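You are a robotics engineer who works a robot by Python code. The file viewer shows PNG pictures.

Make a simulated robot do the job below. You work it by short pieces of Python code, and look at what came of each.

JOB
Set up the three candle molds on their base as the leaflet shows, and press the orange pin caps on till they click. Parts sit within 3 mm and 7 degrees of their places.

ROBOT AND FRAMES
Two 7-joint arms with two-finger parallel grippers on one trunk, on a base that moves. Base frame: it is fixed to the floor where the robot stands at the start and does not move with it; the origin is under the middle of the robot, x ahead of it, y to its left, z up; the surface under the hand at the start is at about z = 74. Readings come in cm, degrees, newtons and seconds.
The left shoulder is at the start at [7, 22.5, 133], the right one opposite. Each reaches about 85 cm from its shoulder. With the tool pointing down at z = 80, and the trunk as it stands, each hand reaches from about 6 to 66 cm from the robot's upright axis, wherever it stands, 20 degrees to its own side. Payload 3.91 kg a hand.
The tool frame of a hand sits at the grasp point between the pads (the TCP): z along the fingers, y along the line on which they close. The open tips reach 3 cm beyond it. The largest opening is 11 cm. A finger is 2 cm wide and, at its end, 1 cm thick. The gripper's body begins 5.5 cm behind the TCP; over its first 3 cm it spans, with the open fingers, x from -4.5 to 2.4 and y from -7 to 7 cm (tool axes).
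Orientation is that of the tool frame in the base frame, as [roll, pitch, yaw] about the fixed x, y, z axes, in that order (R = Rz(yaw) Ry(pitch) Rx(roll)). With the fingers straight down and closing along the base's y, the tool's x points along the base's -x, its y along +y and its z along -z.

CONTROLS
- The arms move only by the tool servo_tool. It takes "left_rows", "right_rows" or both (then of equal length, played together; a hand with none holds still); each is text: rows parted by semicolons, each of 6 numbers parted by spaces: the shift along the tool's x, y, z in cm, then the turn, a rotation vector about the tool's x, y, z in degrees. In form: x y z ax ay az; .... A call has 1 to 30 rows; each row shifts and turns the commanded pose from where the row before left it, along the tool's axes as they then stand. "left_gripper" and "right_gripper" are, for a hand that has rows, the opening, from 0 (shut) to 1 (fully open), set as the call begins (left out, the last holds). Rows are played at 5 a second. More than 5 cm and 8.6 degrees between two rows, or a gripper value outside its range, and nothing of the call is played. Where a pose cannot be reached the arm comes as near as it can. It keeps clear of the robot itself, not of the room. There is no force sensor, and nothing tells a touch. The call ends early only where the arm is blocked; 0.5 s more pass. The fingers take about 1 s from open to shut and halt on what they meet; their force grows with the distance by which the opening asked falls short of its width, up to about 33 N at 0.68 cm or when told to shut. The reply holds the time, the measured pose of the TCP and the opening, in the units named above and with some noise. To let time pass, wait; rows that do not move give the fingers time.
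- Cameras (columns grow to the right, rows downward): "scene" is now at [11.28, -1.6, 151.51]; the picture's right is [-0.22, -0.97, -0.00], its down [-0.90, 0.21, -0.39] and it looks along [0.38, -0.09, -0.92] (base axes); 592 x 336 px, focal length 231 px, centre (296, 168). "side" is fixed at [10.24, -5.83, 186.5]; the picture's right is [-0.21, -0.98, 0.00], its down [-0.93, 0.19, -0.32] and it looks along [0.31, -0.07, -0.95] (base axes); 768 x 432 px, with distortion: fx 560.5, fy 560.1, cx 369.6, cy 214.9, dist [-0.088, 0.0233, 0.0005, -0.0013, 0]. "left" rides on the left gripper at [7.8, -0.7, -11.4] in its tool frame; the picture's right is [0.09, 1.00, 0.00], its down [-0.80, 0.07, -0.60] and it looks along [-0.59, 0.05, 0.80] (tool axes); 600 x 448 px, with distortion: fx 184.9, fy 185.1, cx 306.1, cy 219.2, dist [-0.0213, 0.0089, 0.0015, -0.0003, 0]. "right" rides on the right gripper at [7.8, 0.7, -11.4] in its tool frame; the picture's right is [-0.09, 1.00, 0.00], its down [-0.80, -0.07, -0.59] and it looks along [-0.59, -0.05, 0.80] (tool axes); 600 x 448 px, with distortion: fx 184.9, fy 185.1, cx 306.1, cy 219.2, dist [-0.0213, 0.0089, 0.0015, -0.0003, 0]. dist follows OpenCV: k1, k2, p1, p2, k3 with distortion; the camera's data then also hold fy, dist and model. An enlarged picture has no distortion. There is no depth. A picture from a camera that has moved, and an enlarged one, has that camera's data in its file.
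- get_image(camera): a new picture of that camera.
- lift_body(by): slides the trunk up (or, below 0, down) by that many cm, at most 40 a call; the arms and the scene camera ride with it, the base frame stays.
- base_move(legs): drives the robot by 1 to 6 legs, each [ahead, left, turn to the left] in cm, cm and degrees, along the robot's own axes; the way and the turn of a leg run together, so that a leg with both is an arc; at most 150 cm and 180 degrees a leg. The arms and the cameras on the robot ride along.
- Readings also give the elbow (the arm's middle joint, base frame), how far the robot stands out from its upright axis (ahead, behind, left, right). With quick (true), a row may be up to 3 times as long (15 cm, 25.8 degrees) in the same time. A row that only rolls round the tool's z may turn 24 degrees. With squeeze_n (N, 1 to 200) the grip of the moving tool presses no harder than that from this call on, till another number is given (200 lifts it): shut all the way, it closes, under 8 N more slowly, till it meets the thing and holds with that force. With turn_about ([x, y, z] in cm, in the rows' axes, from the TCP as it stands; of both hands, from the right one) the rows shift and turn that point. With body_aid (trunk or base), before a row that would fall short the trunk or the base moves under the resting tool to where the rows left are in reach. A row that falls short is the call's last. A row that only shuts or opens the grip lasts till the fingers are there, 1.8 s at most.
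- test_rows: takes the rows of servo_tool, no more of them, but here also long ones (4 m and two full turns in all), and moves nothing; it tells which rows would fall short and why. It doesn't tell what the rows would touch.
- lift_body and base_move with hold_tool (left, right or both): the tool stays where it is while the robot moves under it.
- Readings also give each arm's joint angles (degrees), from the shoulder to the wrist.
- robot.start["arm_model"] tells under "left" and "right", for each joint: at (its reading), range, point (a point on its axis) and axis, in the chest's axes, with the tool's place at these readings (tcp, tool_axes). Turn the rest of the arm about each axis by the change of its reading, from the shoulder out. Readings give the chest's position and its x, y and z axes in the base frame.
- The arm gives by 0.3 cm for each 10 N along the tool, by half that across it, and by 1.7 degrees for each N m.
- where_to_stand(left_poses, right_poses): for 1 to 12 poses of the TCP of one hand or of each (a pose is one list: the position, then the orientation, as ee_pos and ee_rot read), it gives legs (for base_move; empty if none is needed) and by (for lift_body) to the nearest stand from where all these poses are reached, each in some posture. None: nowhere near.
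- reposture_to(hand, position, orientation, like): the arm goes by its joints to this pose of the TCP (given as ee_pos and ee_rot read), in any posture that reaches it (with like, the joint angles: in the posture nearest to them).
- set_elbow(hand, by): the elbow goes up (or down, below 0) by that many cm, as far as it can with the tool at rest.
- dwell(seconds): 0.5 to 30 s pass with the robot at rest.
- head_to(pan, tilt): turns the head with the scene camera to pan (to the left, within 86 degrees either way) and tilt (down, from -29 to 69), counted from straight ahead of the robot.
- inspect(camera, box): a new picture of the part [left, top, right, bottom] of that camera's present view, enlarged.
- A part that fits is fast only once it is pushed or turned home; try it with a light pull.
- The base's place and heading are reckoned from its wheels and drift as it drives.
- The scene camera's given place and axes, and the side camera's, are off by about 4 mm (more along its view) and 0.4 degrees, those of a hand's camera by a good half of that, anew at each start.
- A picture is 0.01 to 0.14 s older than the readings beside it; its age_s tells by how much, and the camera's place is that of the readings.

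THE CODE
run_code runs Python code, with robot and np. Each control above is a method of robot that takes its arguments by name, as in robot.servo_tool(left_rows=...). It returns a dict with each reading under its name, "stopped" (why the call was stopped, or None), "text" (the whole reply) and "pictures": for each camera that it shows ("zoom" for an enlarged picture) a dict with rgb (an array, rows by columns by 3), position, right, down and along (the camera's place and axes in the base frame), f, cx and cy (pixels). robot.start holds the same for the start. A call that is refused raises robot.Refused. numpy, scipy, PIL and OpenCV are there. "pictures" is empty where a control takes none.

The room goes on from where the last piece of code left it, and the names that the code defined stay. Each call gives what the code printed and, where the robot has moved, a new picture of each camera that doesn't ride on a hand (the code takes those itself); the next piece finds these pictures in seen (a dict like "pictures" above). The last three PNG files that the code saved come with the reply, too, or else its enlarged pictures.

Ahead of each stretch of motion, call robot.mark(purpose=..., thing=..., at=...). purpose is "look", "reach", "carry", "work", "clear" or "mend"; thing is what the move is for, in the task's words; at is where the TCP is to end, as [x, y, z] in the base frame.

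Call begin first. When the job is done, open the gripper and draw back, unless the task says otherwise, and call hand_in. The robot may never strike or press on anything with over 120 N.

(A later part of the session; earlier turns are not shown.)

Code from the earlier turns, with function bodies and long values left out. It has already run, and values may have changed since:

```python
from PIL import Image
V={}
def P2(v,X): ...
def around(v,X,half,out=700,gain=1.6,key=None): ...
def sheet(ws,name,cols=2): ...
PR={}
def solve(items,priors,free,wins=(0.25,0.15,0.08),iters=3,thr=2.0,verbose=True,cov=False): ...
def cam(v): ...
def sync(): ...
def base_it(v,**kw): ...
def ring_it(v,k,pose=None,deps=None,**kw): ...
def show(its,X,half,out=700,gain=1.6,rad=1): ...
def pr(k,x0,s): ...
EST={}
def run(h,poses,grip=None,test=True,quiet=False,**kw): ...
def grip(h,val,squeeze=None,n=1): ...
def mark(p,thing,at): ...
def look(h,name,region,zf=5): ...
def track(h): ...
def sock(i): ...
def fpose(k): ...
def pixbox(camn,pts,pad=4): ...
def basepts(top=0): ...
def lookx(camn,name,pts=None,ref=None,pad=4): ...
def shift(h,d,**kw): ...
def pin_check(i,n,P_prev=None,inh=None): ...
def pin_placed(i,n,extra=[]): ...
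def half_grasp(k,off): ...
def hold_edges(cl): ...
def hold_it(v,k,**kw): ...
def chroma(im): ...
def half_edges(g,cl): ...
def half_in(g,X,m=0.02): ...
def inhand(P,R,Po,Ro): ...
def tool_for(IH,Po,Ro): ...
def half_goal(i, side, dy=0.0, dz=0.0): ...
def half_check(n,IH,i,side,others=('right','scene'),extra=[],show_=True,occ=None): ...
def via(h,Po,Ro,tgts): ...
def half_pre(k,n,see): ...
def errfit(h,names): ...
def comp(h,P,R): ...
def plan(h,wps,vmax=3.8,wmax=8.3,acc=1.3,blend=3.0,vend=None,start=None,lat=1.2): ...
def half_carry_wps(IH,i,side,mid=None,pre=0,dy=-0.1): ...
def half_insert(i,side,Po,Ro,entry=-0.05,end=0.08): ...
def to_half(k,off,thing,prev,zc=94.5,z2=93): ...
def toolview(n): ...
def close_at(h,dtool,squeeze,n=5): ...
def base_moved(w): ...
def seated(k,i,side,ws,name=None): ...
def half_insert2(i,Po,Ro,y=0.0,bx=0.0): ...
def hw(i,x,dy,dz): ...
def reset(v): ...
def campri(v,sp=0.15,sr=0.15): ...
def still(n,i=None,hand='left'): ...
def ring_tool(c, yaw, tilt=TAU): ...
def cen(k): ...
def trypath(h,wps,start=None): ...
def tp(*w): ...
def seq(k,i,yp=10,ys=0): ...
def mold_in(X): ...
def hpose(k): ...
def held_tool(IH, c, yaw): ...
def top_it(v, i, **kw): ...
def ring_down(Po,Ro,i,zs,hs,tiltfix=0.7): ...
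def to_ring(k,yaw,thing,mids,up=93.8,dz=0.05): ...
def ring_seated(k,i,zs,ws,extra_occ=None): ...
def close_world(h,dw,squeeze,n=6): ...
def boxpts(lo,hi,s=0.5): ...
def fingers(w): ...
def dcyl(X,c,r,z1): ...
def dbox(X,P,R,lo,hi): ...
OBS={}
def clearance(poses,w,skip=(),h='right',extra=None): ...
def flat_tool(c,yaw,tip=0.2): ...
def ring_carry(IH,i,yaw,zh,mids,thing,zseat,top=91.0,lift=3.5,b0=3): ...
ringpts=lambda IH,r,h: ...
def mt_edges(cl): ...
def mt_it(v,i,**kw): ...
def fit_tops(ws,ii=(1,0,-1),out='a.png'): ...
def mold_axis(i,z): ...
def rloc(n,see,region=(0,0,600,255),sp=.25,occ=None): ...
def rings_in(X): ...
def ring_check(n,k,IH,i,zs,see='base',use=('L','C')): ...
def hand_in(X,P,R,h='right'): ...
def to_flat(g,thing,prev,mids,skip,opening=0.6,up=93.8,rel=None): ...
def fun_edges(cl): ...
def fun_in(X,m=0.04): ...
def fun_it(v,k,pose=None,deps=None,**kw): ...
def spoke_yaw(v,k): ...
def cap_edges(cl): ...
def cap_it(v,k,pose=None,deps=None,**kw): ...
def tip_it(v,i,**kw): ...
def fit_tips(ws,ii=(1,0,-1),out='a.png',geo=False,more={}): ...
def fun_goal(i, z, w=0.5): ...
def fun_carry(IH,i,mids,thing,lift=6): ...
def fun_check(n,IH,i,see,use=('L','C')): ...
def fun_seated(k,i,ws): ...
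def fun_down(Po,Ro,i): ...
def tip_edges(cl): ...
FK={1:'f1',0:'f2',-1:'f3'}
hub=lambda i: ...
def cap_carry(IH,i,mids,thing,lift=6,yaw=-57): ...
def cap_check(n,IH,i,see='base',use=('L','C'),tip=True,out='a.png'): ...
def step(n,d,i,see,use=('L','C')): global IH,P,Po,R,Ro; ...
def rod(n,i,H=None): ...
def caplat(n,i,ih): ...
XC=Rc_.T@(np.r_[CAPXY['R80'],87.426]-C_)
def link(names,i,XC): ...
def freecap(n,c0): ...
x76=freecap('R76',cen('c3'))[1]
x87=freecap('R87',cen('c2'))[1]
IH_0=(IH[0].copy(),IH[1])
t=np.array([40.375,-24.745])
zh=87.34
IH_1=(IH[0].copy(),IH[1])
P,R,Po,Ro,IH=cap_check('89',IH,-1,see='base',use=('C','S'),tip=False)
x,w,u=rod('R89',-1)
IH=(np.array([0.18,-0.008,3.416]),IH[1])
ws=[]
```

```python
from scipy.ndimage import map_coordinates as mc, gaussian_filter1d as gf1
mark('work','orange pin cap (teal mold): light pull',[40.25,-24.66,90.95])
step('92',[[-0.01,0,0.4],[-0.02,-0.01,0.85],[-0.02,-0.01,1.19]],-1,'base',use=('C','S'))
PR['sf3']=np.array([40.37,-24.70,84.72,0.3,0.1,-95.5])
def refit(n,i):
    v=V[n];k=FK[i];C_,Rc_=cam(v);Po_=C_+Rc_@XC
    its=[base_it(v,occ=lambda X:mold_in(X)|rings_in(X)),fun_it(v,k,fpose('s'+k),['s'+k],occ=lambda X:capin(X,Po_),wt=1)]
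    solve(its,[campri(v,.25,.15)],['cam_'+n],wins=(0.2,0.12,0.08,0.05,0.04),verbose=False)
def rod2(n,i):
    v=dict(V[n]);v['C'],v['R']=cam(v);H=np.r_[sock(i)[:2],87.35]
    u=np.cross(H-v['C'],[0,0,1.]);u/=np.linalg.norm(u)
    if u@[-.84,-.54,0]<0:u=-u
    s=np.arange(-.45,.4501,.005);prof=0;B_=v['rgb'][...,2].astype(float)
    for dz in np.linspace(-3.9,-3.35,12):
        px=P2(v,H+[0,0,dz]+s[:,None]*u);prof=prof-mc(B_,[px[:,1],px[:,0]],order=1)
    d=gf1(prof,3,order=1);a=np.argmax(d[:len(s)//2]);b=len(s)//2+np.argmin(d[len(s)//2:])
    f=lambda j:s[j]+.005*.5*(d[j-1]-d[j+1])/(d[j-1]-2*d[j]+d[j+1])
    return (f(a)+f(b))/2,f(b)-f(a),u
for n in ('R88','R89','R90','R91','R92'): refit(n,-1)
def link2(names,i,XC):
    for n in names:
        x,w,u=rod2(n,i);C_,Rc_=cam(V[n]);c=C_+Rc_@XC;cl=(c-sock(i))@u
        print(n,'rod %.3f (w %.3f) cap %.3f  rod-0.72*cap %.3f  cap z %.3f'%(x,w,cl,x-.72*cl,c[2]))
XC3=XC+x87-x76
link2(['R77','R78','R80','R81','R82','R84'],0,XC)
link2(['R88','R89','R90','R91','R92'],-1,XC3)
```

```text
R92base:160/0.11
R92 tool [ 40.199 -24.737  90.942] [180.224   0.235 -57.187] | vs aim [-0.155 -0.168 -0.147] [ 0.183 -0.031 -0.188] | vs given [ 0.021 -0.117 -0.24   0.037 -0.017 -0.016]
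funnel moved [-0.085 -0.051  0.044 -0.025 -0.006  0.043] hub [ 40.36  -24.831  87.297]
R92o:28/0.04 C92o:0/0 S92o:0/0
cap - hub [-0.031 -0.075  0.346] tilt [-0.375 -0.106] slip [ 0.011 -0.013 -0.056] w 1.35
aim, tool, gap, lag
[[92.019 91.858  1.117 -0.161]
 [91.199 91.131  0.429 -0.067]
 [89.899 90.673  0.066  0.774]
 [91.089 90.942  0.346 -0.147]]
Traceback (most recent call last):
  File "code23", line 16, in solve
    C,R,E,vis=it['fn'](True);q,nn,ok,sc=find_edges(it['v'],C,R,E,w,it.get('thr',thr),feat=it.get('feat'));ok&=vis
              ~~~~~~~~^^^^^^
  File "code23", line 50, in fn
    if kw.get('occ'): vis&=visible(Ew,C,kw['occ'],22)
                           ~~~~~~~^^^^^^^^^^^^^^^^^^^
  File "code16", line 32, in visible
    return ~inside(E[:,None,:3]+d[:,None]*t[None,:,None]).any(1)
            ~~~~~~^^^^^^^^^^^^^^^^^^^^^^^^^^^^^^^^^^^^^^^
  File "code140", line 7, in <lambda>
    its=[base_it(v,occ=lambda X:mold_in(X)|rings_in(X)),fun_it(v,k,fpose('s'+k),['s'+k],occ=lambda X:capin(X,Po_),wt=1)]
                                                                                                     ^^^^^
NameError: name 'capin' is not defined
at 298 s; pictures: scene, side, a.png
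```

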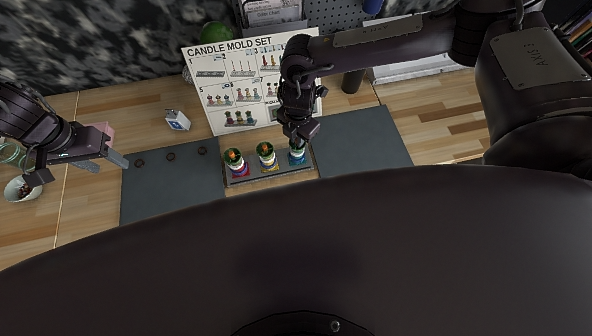

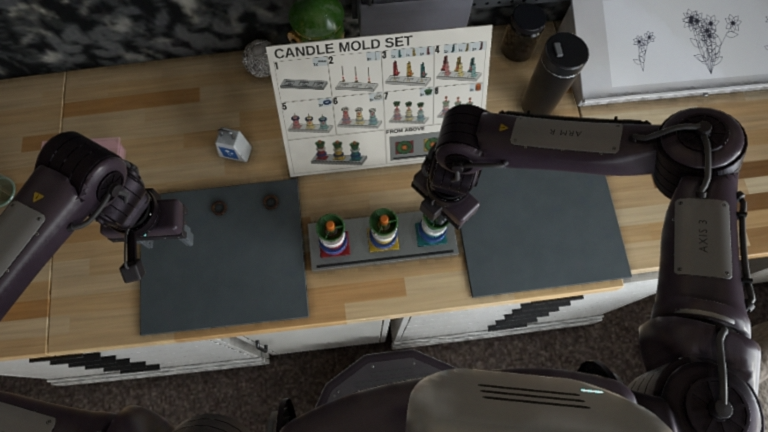

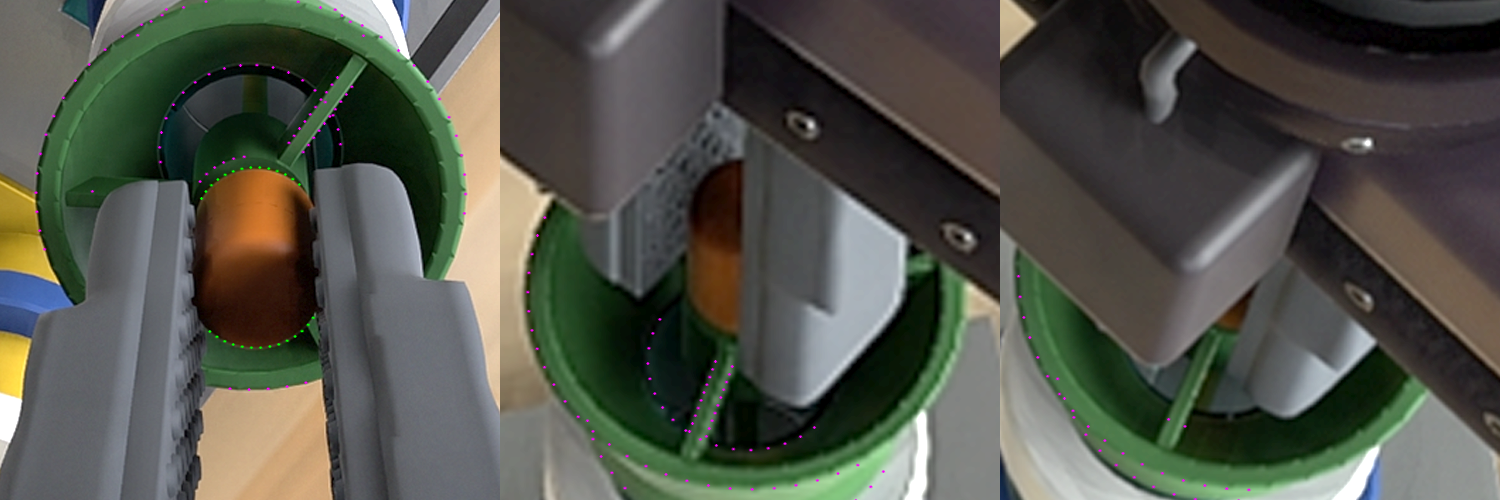

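```python
def rod2(n,i):
    v=dict(V[n]);v['C'],v['R']=cam(v);H=np.r_[sock(i)[:2],87.35]
    u=np.cross(H-v['C'],[0,0,1.]);u/=np.linalg.norm(u)
    if u@[-.84,-.54,0]<0:u=-u
    s=np.arange(-.45,.4501,.005);prof=0;B_=v['rgb'][...,2].astype(float)
    for dz in np.linspace(-3.8,-3.3,12):
        px=P2(v,H+[0,0,dz]+s[:,None]*u);prof=prof-mc(B_,[px[:,1],px[:,0]],order=1)
    d=gf1(prof,3,order=1);a=np.argmax(d[:len(s)//2]);b=len(s)//2+np.argmin(d[len(s)//2:])
    f=lambda j:s[j]+.005*.5*(d[j-1]-d[j+1])/(d[j-1]-2*d[j]+d[j+1])
    return (f(a)+f(b))/2,f(b)-f(a),u
def link2(names,i,XC):
    for n in names:
        x,w,u=rod2(n,i);C_,Rc_=cam(V[n]);c=C_+Rc_@XC;cl=(c-sock(i))@u
        print(n,'rod %.3f (w %.3f) cap %.3f  rod-0.72*cap %.3f  cap z %.3f'%(x,w,cl,x-.72*cl,c[2]))
XC3=XC+x87-x76
link2(['R77','R78','R80','R81','R82','R84'],0,XC)
link2(['R88','R89','R90','R91','R92'],-1,XC3)
ws=[]
for n in ('R90','R91','R92'):
    v=dict(V[n]);v['C'],v['R']=cam(v);ws.append(around(v,np.r_[sock(-1)[:2],84.15],0.7,500,4))
for n in ('R90','R91','R92'):
    v=dict(V[n]);v['C'],v['R']=cam(v);ws.append(around(v,np.r_[sock(-1)[:2],80],8,500,2))
sheet(ws,'b.png',3)
```

```text
R77 rod 0.024 (w 0.349) cap 0.117  rod-0.72*cap -0.061  cap z 88.940
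R78 rod 0.050 (w 0.344) cap 0.113  rod-0.72*cap -0.032  cap z 87.669
R80 rod 0.018 (w 0.342) cap 0.025  rod-0.72*cap -0.000  cap z 87.426
R81 rod -0.048 (w 0.347) cap -0.073  rod-0.72*cap 0.005  cap z 87.402
R82 rod -0.037 (w 0.345) cap -0.063  rod-0.72*cap 0.008  cap z 87.672
R84 rod 0.071 (w 0.341) cap 0.086  rod-0.72*cap 0.010  cap z 87.572
R88 rod 0.011 (w 0.383) cap 0.099  rod-0.72*cap -0.061  cap z 88.843
R89 rod 0.002 (w 0.379) cap -0.032  rod-0.72*cap 0.025  cap z 88.465
R90 rod 0.012 (w 0.377) cap -0.021  rod-0.72*cap 0.028  cap z 87.739
R91 rod -0.072 (w 0.376) cap -0.123  rod-0.72*cap 0.017  cap z 87.281
R92 rod 0.124 (w 0.382) cap 0.100  rod-0.72*cap 0.052  cap z 87.549
at 298 s; pictures: b.png
```

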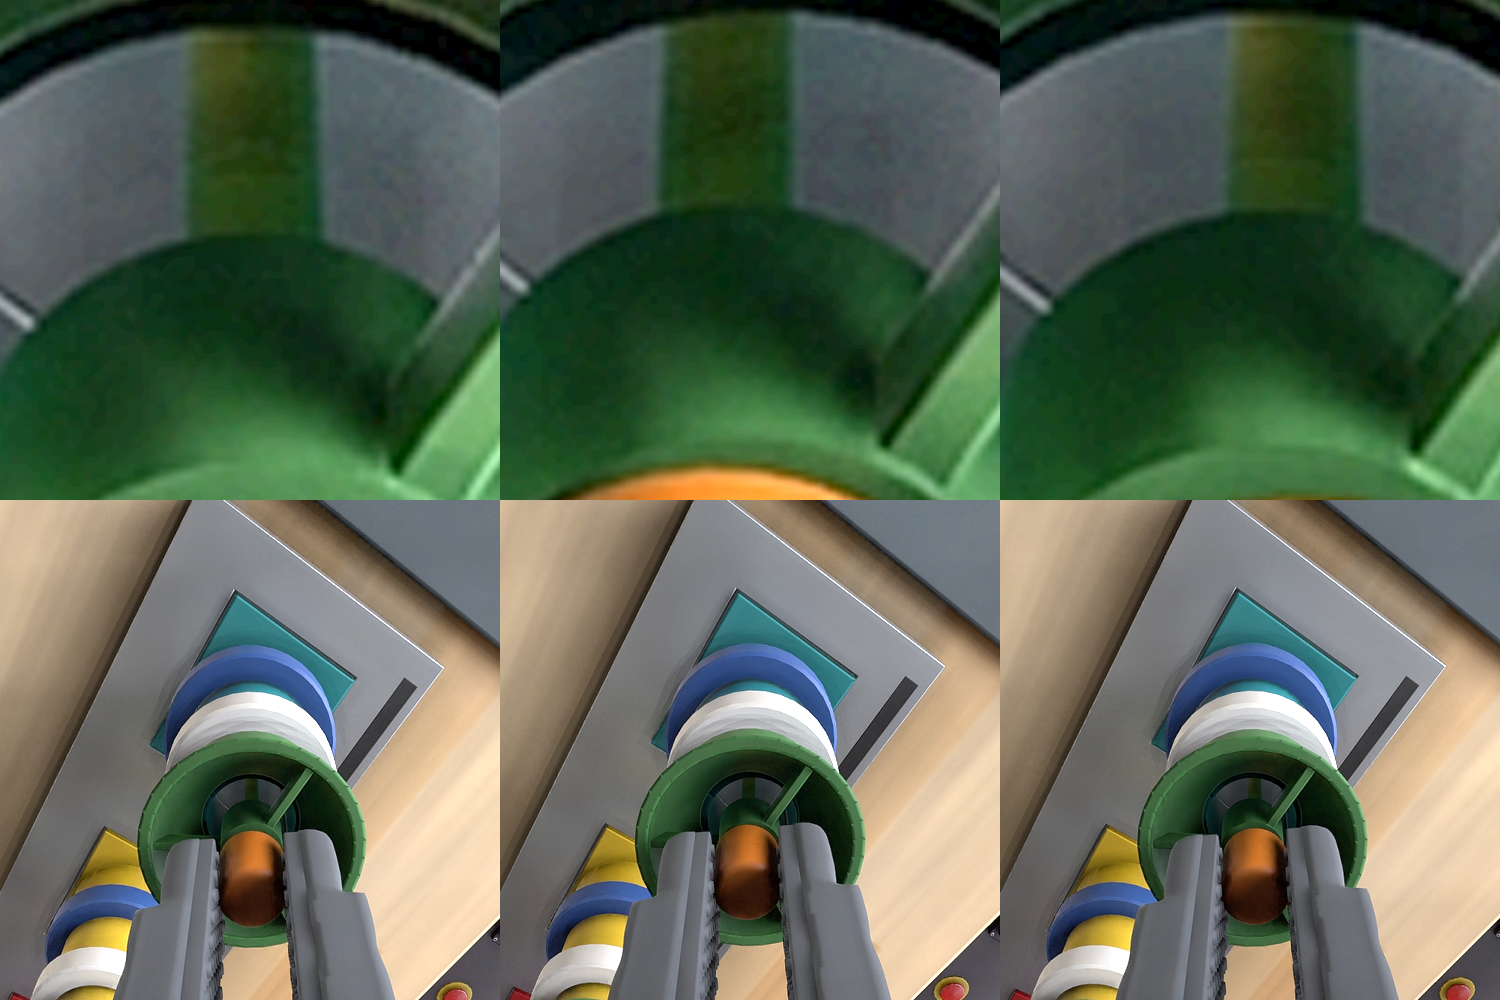

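```python
mark('work','orange pin cap (teal mold): press home',[40.25,-24.6,90.72])
step('93',[[0.03,0.09,-0.2],[0.04,0.12,-0.42]],-1,'base',use=('C','S'))
link2(['R90','R91','R92','R93'],-1,XC3)
```

```text
R93base:160/0.1
R93 tool [ 40.274 -24.602  90.696] [180.029   0.15  -57.206] | vs aim [-0.121 -0.153  0.027] [ 0.007  0.087 -0.206] | vs given [ 0.143 -0.141 -0.362  0.026 -0.012  0.006]
funnel moved [ 0.006 -0.109 -0.073 -0.133 -0.093 -0.768] hub [ 40.376 -24.816  87.281]
R93o:28/0.05 C93o:0/0 S93o:0/0
cap - hub [0.02  0.03  0.134] tilt [-0.413  0.443] slip [ 0.005  0.004 -0.017] w 1.35
aim, tool, gap, lag
[[92.019 91.858  1.117 -0.161]
 [91.199 91.131  0.429 -0.067]
 [89.899 90.673  0.066  0.774]
 [91.089 90.942  0.346 -0.147]
 [90.669 90.696  0.134  0.027]]
R90 rod 0.012 (w 0.377) cap -0.021  rod-0.72*cap 0.028  cap z 87.739
R91 rod -0.072 (w 0.376) cap -0.123  rod-0.72*cap 0.017  cap z 87.281
R92 rod 0.124 (w 0.382) cap 0.100  rod-0.72*cap 0.052  cap z 87.549
R93 rod 0.035 (w 0.374) cap -0.018  rod-0.72*cap 0.048  cap z 87.303
at 298 s; pictures: scene, side, a.png
```

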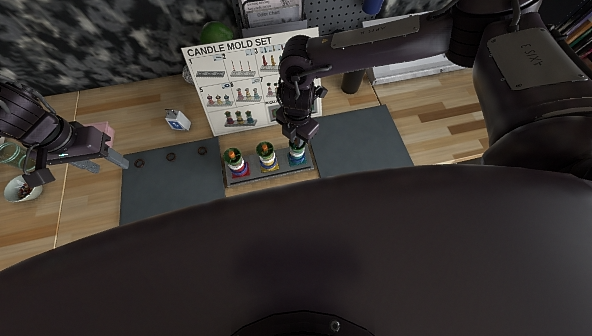

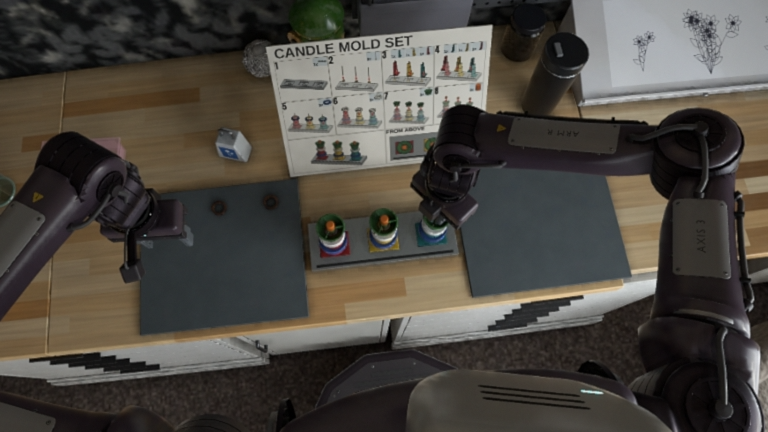

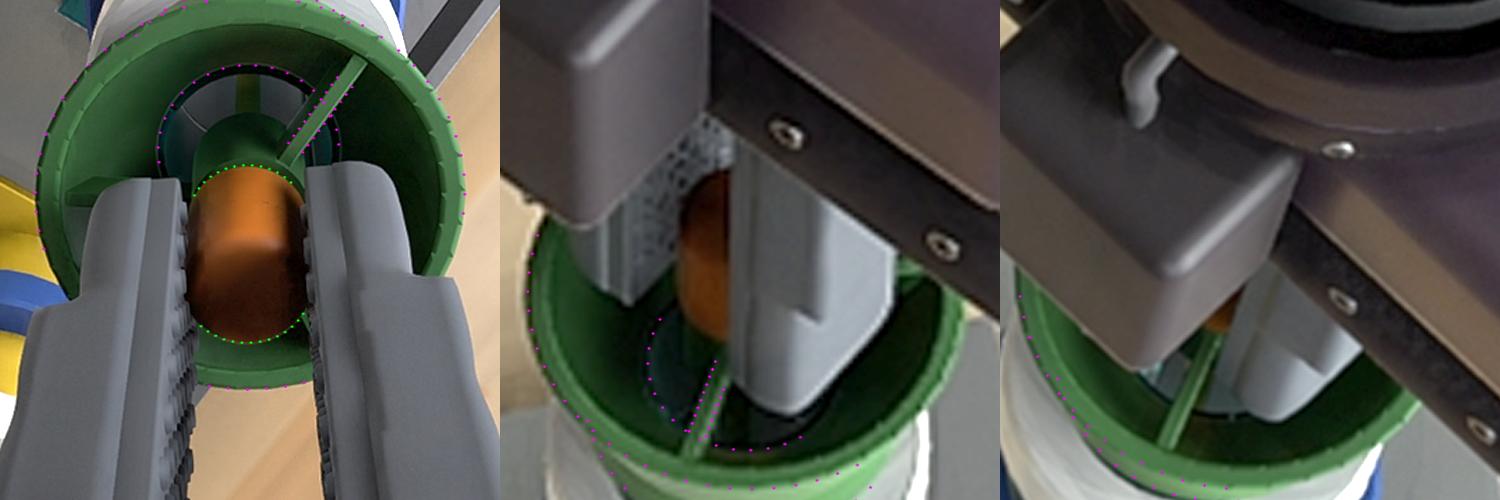

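```python
P0,R0=EST['right'];end=np.array([38,-40,102.])
mark('clear','orange pin cap (teal mold)',end)
grip('right',0.5)
OBS['cap-1']=[(np.r_[hub(-1)[:2],87.3],0.8,89.2)]
ps=plan('right',[(np.r_[P0[:2],97],R0),(end,R0)],blend=[3.5])
clearance(ps[1:],5.5,());print(np.array([p for p,_ in ps]).round(1).tolist())
run('right',ps)
ws=still('94')
print('base moved',base_moved(ws[1]))
sheet([around(w,sock(0)+[0,0,6],17,750,1.8) for w in ws[:2]],'a.png',2)
```

```text
t=299.6 rows=1 right aim [ 40.395 -24.449  90.669] [180.099   0.098 -57.   ] read-aim [-0.215 -0.051  0.081] [ 0.116  0.193 -0.2  ] w 5.48 q [82.2, 26.4, -109.4, 94.3, -67.2, -8.6, 29.7] trunk 132.79
clearance {'fun-1': (1.44, 0), 'cap-1': (1.73, 0), 'pin-1': (2.38, 0)}
[[40.4, -24.4, 91.3], [40.4, -24.4, 93.1], [40.3, -24.8, 95.5], [40.2, -26.0, 97.2], [39.8, -28.2, 98.2], [39.3, -31.5, 99.3], [38.8, -34.9, 100.4], [38.4, -37.7, 101.3], [38.1, -39.4, 101.8], [38.0, -40.0, 102.0]]
t=302.6 rows=10 right aim [ 38. -40. 102.] [180.099   0.098 -57.   ] read-aim [-0.18 -0.02  0.08] [ 0.17   0.109 -0.2  ] w 5.48 q [103.4, 55.5, -115.7, 112.3, -73.3, 1.7, 17.7] trunk 133.07
base shift [ 0.004  0.007 -0.     0.018]
base moved [ 0.004  0.007 -0.     0.018]
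at 303 s; pictures: scene, side, a.png
```

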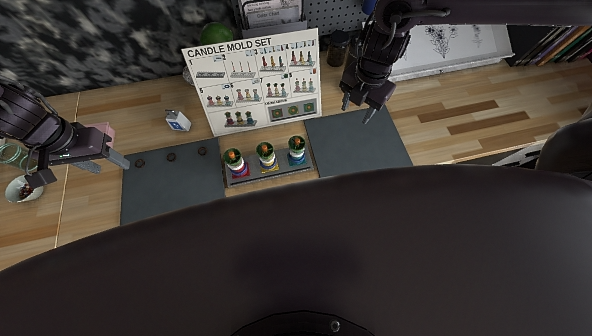

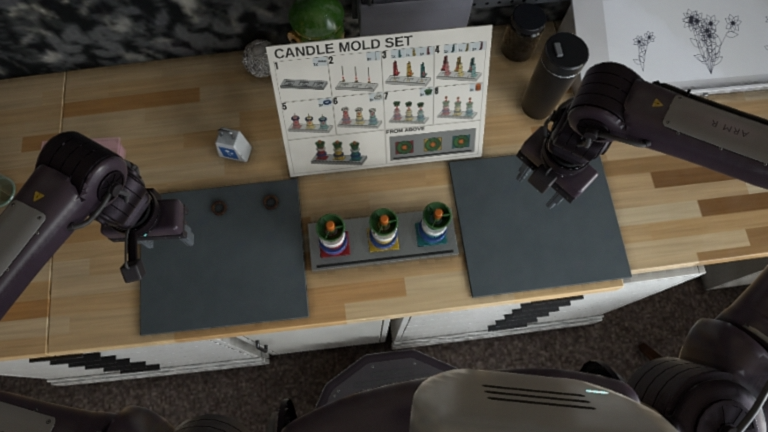

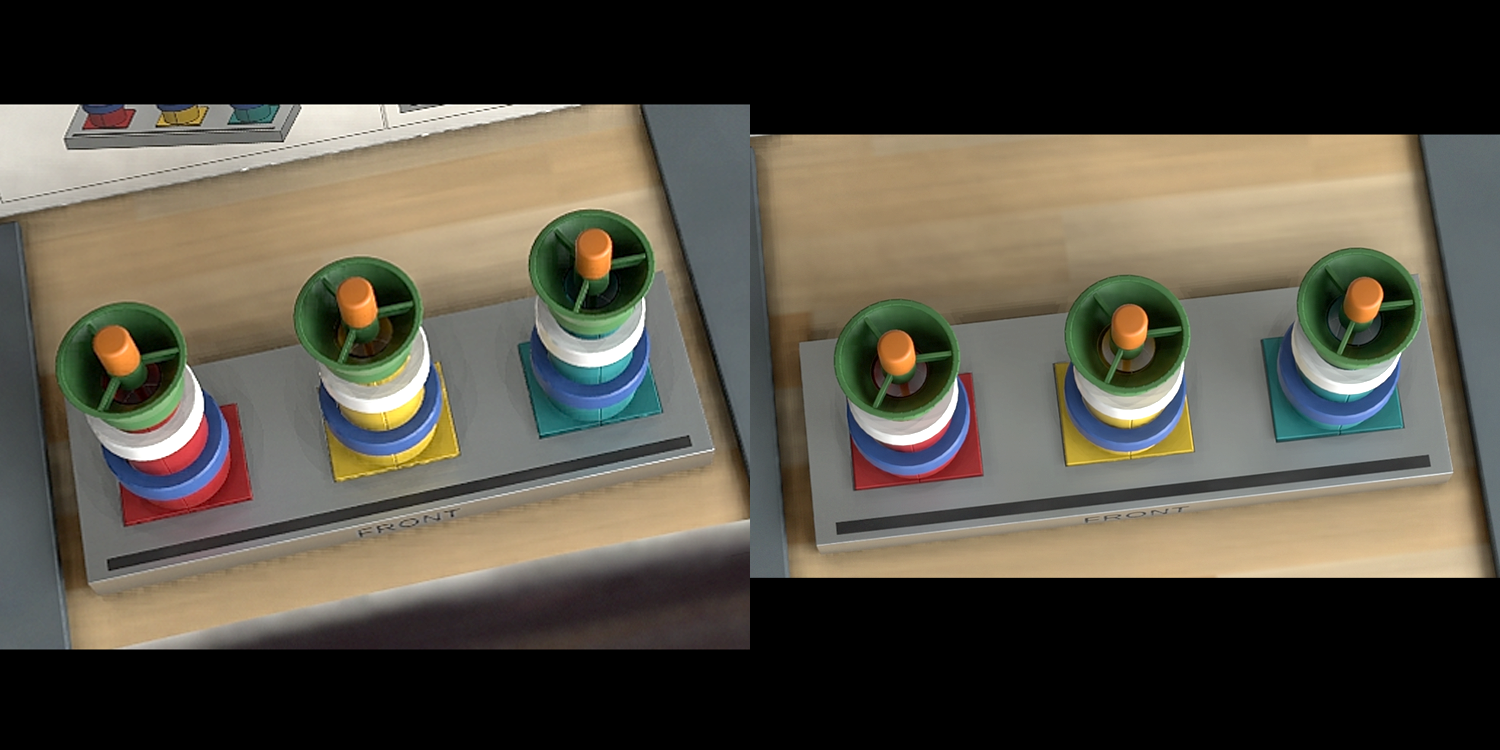

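```python
for i in (1,0,-1):
    try: fun_seated(FK[i],i,ws)
    except Exception as e: print('fun',i,e)
for k,i in (('b1',1),('b2',0),('b3',-1),('w1',1),('w2',0),('w3',-1)):
    try: ring_seated(k,i,ws)
    except Exception as e: print('ring',k,e)
out=[]
for i in (1,0,-1):
    x0=np.r_[hub(i)+[0,0,.05],0,0,0];PR['o']=x0.copy()
    ci=[cap_it(w,'o',fpose('o'),['o'],wt=1) for w in (ws if i>=0 else ws[:2])]
    solve(ci,[pr('o',x0,[.3,.3,.3,2,2,.01])],['o'],wins=(0.2,0.12,0.08,0.05),verbose=False)
    print('cap',i,'vs socket',PR['o'][:2]-sock(i)[:2],'foot z',PR['o'][2],'tilt',PR['o'][3:5])
    out.append(show([ci[0]],hub(i)+[0,0,0],3.5,500,gain=1.8,rad=.8))
sheet(out,'b.png',3)
z=robot.inspect(camera='side',box=[265,25,495,180])['pictures']['zoom']['rgb'];Image.fromarray(z).resize((z.shape[1]*2,z.shape[0]*2),Image.BICUBIC).save('a.png')
v0=V['S0']['rgb'];print(v0.shape,seen['side']['rgb'].shape)
Image.fromarray(np.vstack([robot.start['pictures']['side']['rgb'],seen['side']['rgb']])).save('c.png')
```

```text
C94f1:192/0.23 S94f1:191/0.2 L94f1:189/0.19
f1 off seat [ 0.049  0.028 -0.034  0.365 -0.095  0.103]
C94f2:204/0.29 S94f2:199/0.21 L94f2:180/0.15
f2 off seat [ 0.017  0.123 -0.041  0.891  0.059  0.34 ]
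C94f3:202/0.31 S94f3:196/0.17 L94f3:92/0.14
f3 off seat [ 0.003  0.025 -0.01   0.893  0.195 -0.713]
ring b1 ring_seated() missing 1 required positional argument: 'ws'
ring b2 ring_seated() missing 1 required positional argument: 'ws'
ring b3 ring_seated() missing 1 required positional argument: 'ws'
ring w1 ring_seated() missing 1 required positional argument: 'ws'
ring w2 ring_seated() missing 1 required positional argument: 'ws'
ring w3 ring_seated() missing 1 required positional argument: 'ws'
cap 1 vs socket [-0.1   -0.097] foot z 87.39267654082232 tilt [1.628 2.724]
cap 0 vs socket [-0.121 -0.013] foot z 87.42032251335826 tilt [2.445 2.511]
cap -1 vs socket [-0.052 -0.047] foot z 87.29793769531648 tilt [3.974 2.971]
(1170, 2873, 3) (432, 768, 3)
at 303 s; pictures: b.png, a.png, c.png
```

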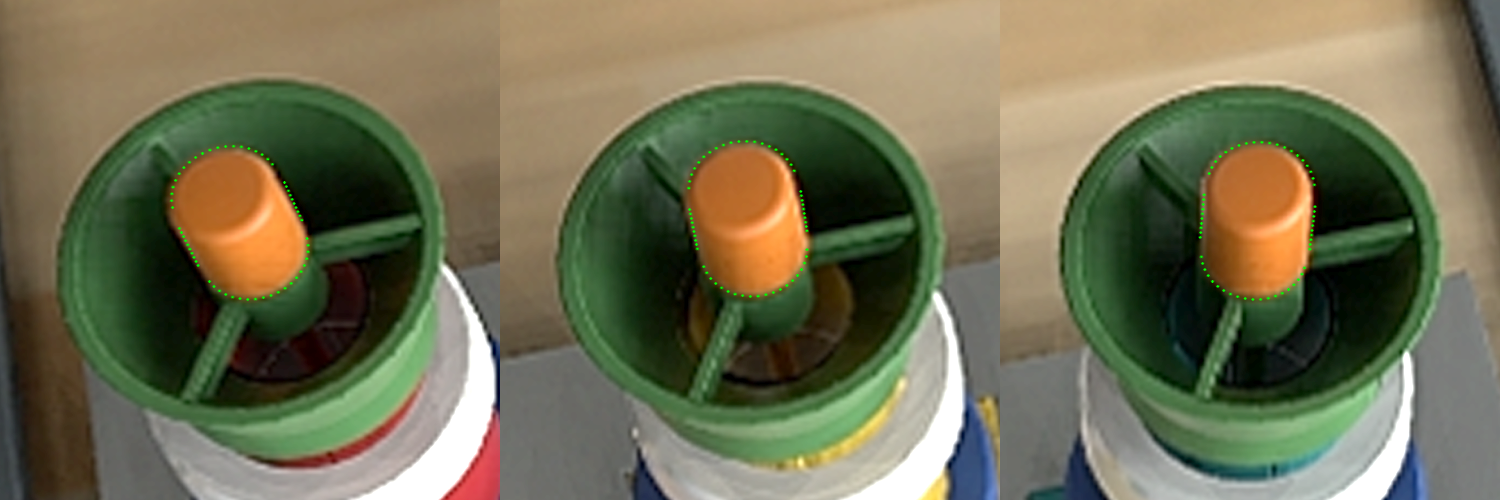

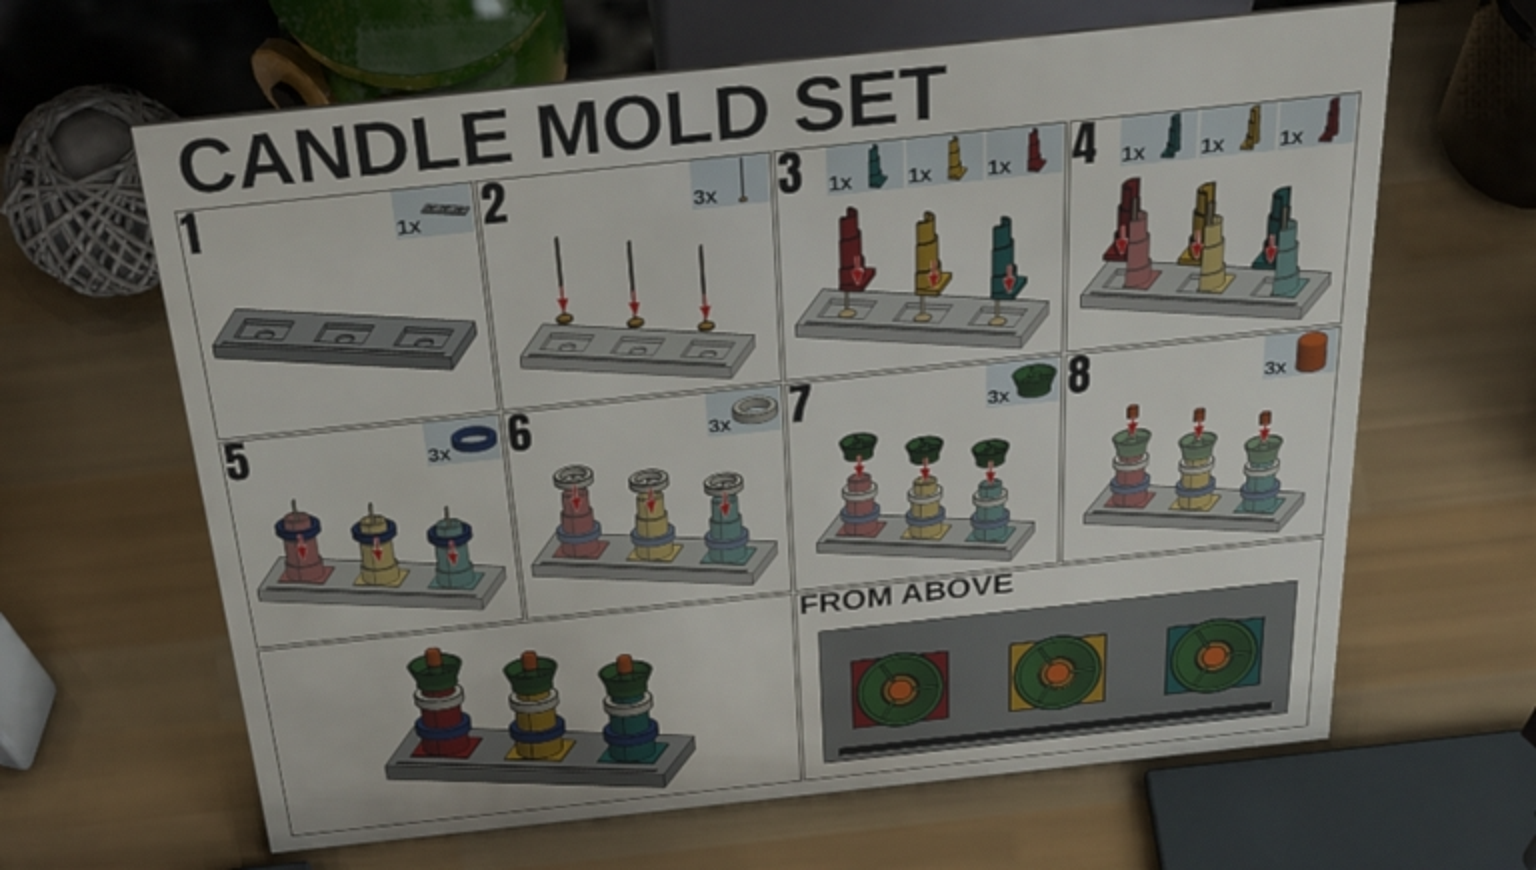

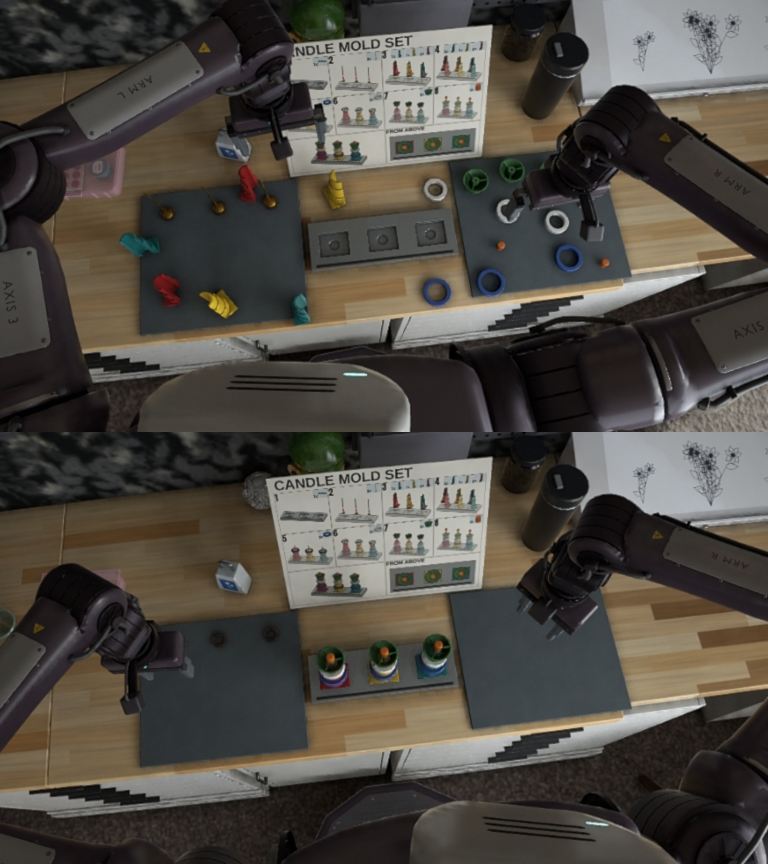

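```python
for k,i,zs in (('b1',1,78.35),('b2',0,78.35),('b3',-1,78.35),('w1',1,82.4),('w2',0,82.4),('w3',-1,82.4)):
    old=PR['s'+k].copy();ring_seated(k,i,zs,ws);print('   since placed',PR['s'+k]-old,'vs socket',PR['s'+k][:2]-sock(i)[:2])
v=look('right','R94',[0,0,600,448]);reset(v)
solve([base_it(v,occ=lambda X:mold_in(X)|rings_in(X))],[campri(v,.25,.1)],['cam_R94'],wins=(0.4,0.3,0.2,0.12,0.08,0.05));sync()
x0=np.r_[hub(-1)+[0,0,.05],0,0,0];PR['o']=x0.copy()
ci=[cap_it(v,'o',fpose('o'),['o'],wt=1)]+[cap_it(w,'o',fpose('o'),['o'],wt=.1) for w in ws[:2]]
solve(ci,[pr('o',x0,[.3,.3,.3,3,3,.01])],['o'],wins=(0.2,0.12,0.08,0.05));print(PR['o']-np.r_[hub(-1),0,0,0])
sheet([show(ci[:1],hub(-1),4,700,gain=1.8,rad=.8),around(v,sock(0)+[0,0,6],14,700,1.8)],'a.png',2)
```

```text
C94b1:0/0 S94b1:0/0 L94b1:0/0
b1 off seat [0. 0. 0. 0. 0. 0.]
   since placed [ 0.006 -0.055 75.058  0.015 -2.054  0.   ] vs socket [-0.053 -0.048]
C94b2:0/0 S94b2:0/0 L94b2:0/0
b2 off seat [0. 0. 0. 0. 0. 0.]
   since placed [ 0.075 -0.063 75.002  0.13  -2.31   0.   ] vs socket [-0.072 -0.05 ]
C94b3:0/0 S94b3:0/0 L94b3:0/0
b3 off seat [0. 0. 0. 0. 0. 0.]
   since placed [-0.065 -0.057 74.978 -0.225 -0.347  0.   ] vs socket [-0.012 -0.   ]
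C94w1:0/0 S94w1:0/0 L94w1:0/0
w1 off seat [0. 0. 0. 0. 0. 0.]
   since placed [-0.017 -0.073 75.074  0.528 -0.226 -0.   ] vs socket [-0.053 -0.048]
C94w2:0/0 S94w2:0/0 L94w2:0/0
w2 off seat [0. 0. 0. 0. 0. 0.]
   since placed [-0.01   0.056 75.05   0.359  0.087  0.   ] vs socket [-0.072 -0.05 ]
C94w3:0/0 S94w3:0/0 L94w3:0/0
w3 off seat [0. 0. 0. 0. 0. 0.]
   since placed [ 0.008 -0.047 75.047  0.101  0.2    0.   ] vs socket [-0.012 -0.   ]
R94base:129/0.05
R94o:0/0 C94o:60/0.22 S94o:60/0.14
[-0.06  -0.05  -0.046  2.779  2.511  0.   ]
at 303 s; pictures: b.png, a.png
```

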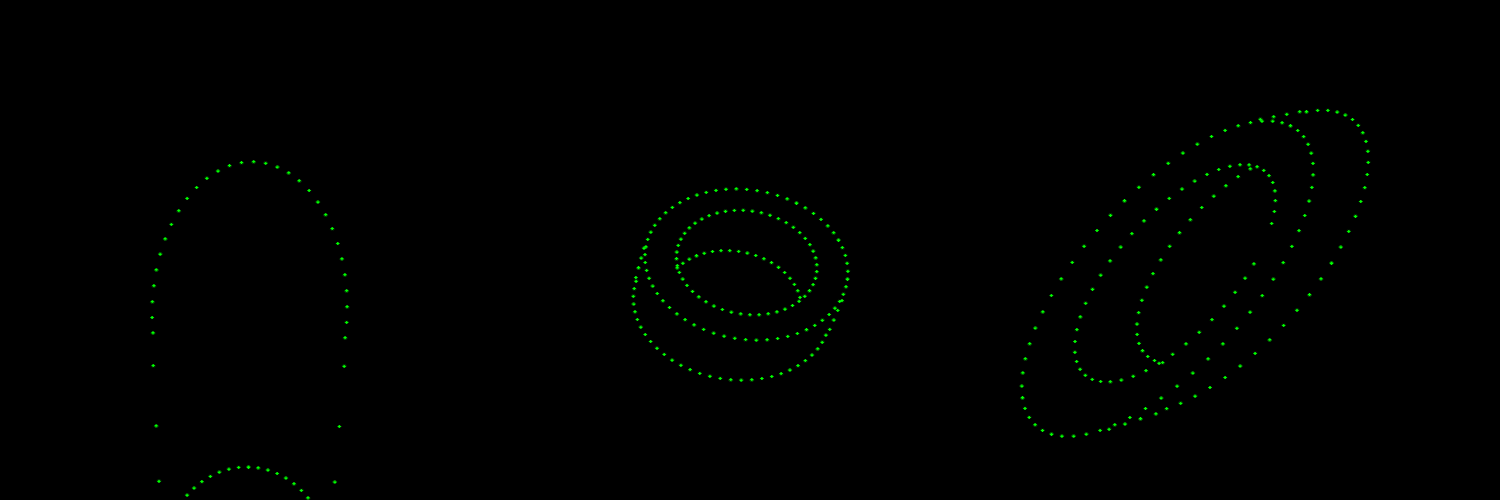

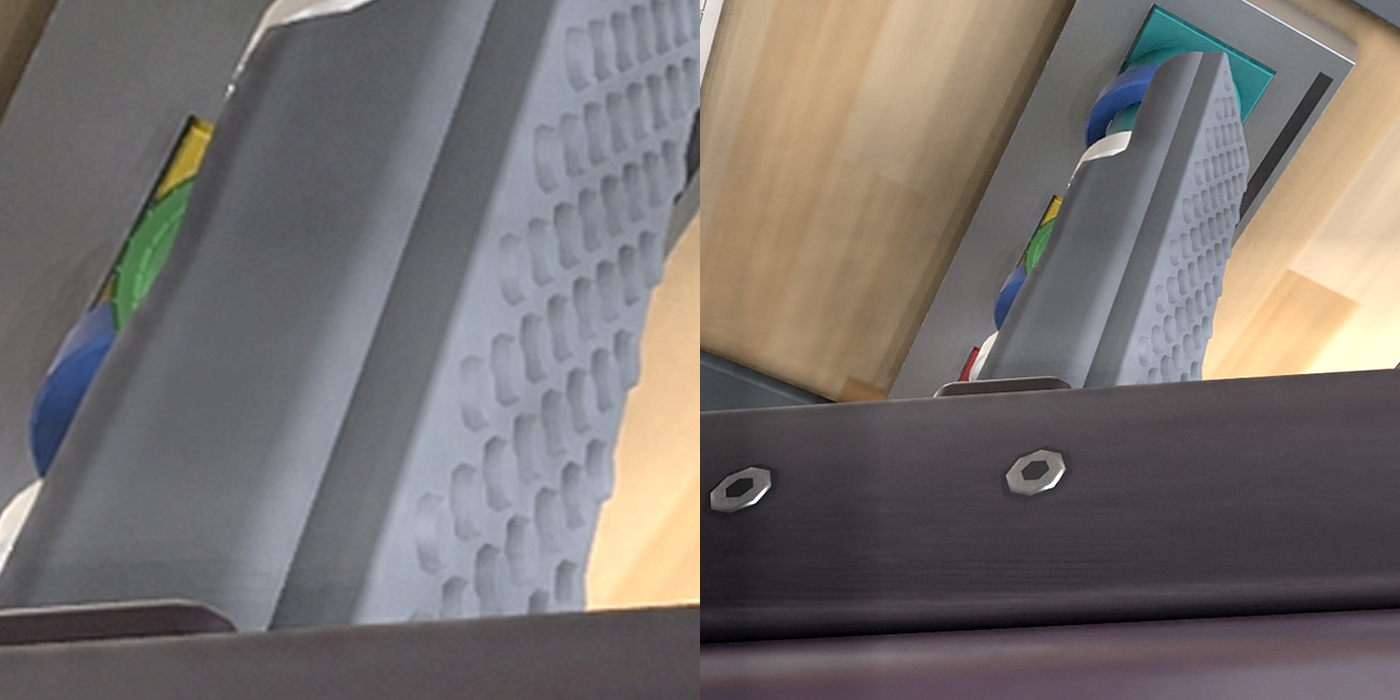

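```python
for k,i,zs in (('b1',1,PR['gh'][7]),('b2',0,PR['gh'][7]),('b3',-1,PR['gh'][7]),('w1',1,PR['gh'][8]),('w2',0,PR['gh'][8]),('w3',-1,PR['gh'][8])):
    ring_seated(k,i,zs,ws);print('   vs socket',PR['s'+k][:2]-sock(i)[:2],'z',PR['s'+k][2])
sheet([around(ws[0],sock(i)+[0,0,6.5],6.5,500,1.8) for i in (1,0,-1)]+[around(ws[1],sock(i)+[0,0,6.5],6,500,1.8) for i in (1,0,-1)],'a.png',3)
```

```text
C94b1:113/0.32 S94b1:109/0.25 L94b1:108/0.19
b1 off seat [-0.03   0.043 -0.135 -0.1    2.362  0.   ]
   vs socket [-0.069  0.008] z 78.34691848389127
C94b2:111/0.31 S94b2:114/0.27 L94b2:94/0.3
b2 off seat [-0.098  0.057 -0.163  0.881  4.791  0.   ]
   vs socket [-0.151  0.021] z 78.3193677965946
C94b3:113/0.4 S94b3:113/0.27 L94b3:70/0.24
b3 off seat [-0.037  0.068 -0.097  1.277  2.783 -0.   ]
   vs socket [-0.045  0.067] z 78.3848594479364
C94w1:118/0.28 S94w1:108/0.24 L94w1:101/0.2
w1 off seat [-0.016  0.082 -0.112  0.55   1.866  0.   ]
   vs socket [-0.063  0.039] z 82.36860807169674
C94w2:121/0.39 S94w2:102/0.25 L94w2:104/0.14
w2 off seat [-0.013 -0.038 -0.052 -0.151  0.553 -0.   ]
   vs socket [-0.077 -0.082] z 82.42891043529673
C94w3:119/0.37 S94w3:102/0.18 L94w3:95/0.23
w3 off seat [-0.041  0.079 -0.036  1.356  0.409 -0.   ]
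   vs socket [-0.051  0.079] z 82.44457171686989
at 303 s; pictures: b.png, a.png
```

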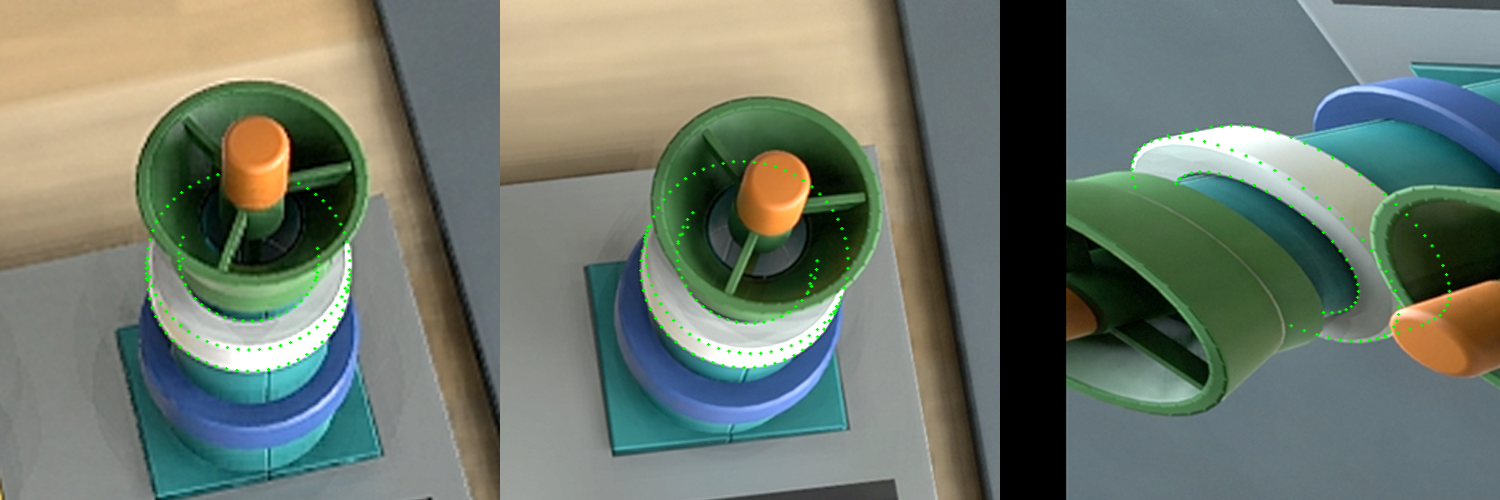

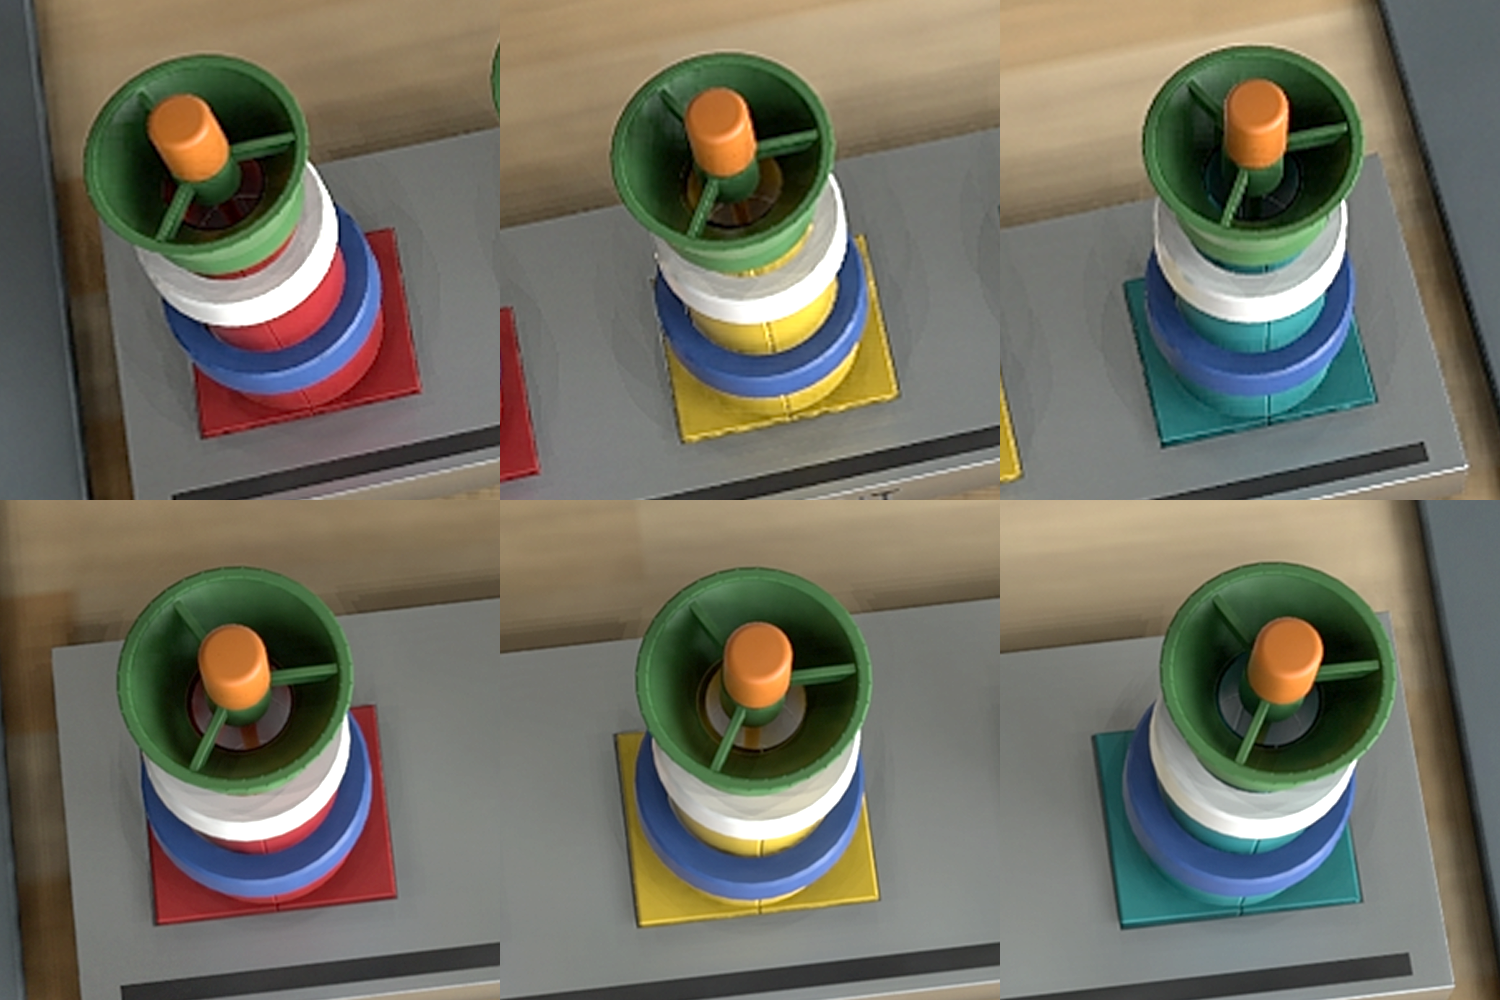

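```python
def upper_in(X):
    m=np.zeros(X.shape[:-1],bool)
    for i in (1,0,-1):
        r=np.linalg.norm(X[...,:2]-sock(i)[:2],axis=-1);z=X[...,2]
        m|=(r<2.6)&(z>82.3)&(z<83.75)|(r<2.15+0.65*np.clip((z-85.3)/2,0,1))&(z>84.6)&(z<87.5)|(r<.9)&(z>87)&(z<89.3)
    return m|mold_in(X)
def vis_ring(k,i,views):
    x0=np.r_[mold_axis(i,PR['gh'][7]),0,0,0];PR['s'+k]=x0.copy()
    def it_(w):
        it=ring_it(w,k,fpose('s'+k),['s'+k],occ=mold_in);f0=it['fn']
        def fn(flag=False,*a,**kw):
            o=f0(flag,*a,**kw)
            if flag:
                C,R_,E,vis=o;d=C-E[:,:3];d/=np.linalg.norm(d,axis=1)[:,None];t=np.arange(.3,22,.15)
                o=(C,R_,E,vis&~upper_in(E[:,None,:3]+d[:,None]*t[None,:,None]).any(1))
            return o
        it['fn']=fn;return it
    ri=[it_(w) for w in views]
    solve(ri,[pr('s'+k,x0,[.2,.2,.3,4,4,.01])],['s'+k],wins=(0.15,0.1,0.07,0.05));print(k,'off seat',PR['s'+k]-x0)
    return [show([it],x0[:3]+[0,0,.6],4,375,gain=2,rad=.8) for it in ri]
out=vis_ring('b1',1,ws+[V['R75']])+vis_ring('b2',0,ws+[V['R86']])+vis_ring('b3',-1,ws+[V['R93']])
sheet(out,'a.png',4)
```

```text
C94b1:95/0.18 S94b1:87/0.23 L94b1:104/0.21 R75b1:69/0.09
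b1 off seat [-0.009  0.033 -0.131 -0.571  1.202 -0.   ]
C94b2:94/0.27 S94b2:88/0.18 L94b2:60/0.3 R86b2:68/0.23
b2 off seat [-0.102  0.01  -0.136 -1.707  4.835  0.   ]
C94b3:96/0.35 S94b3:88/0.25 L94b3:55/0.29 R93b3:55/0.2
b3 off seat [-0.056  0.065 -0.125  0.598  4.638  0.   ]
at 303 s; pictures: a.png
```

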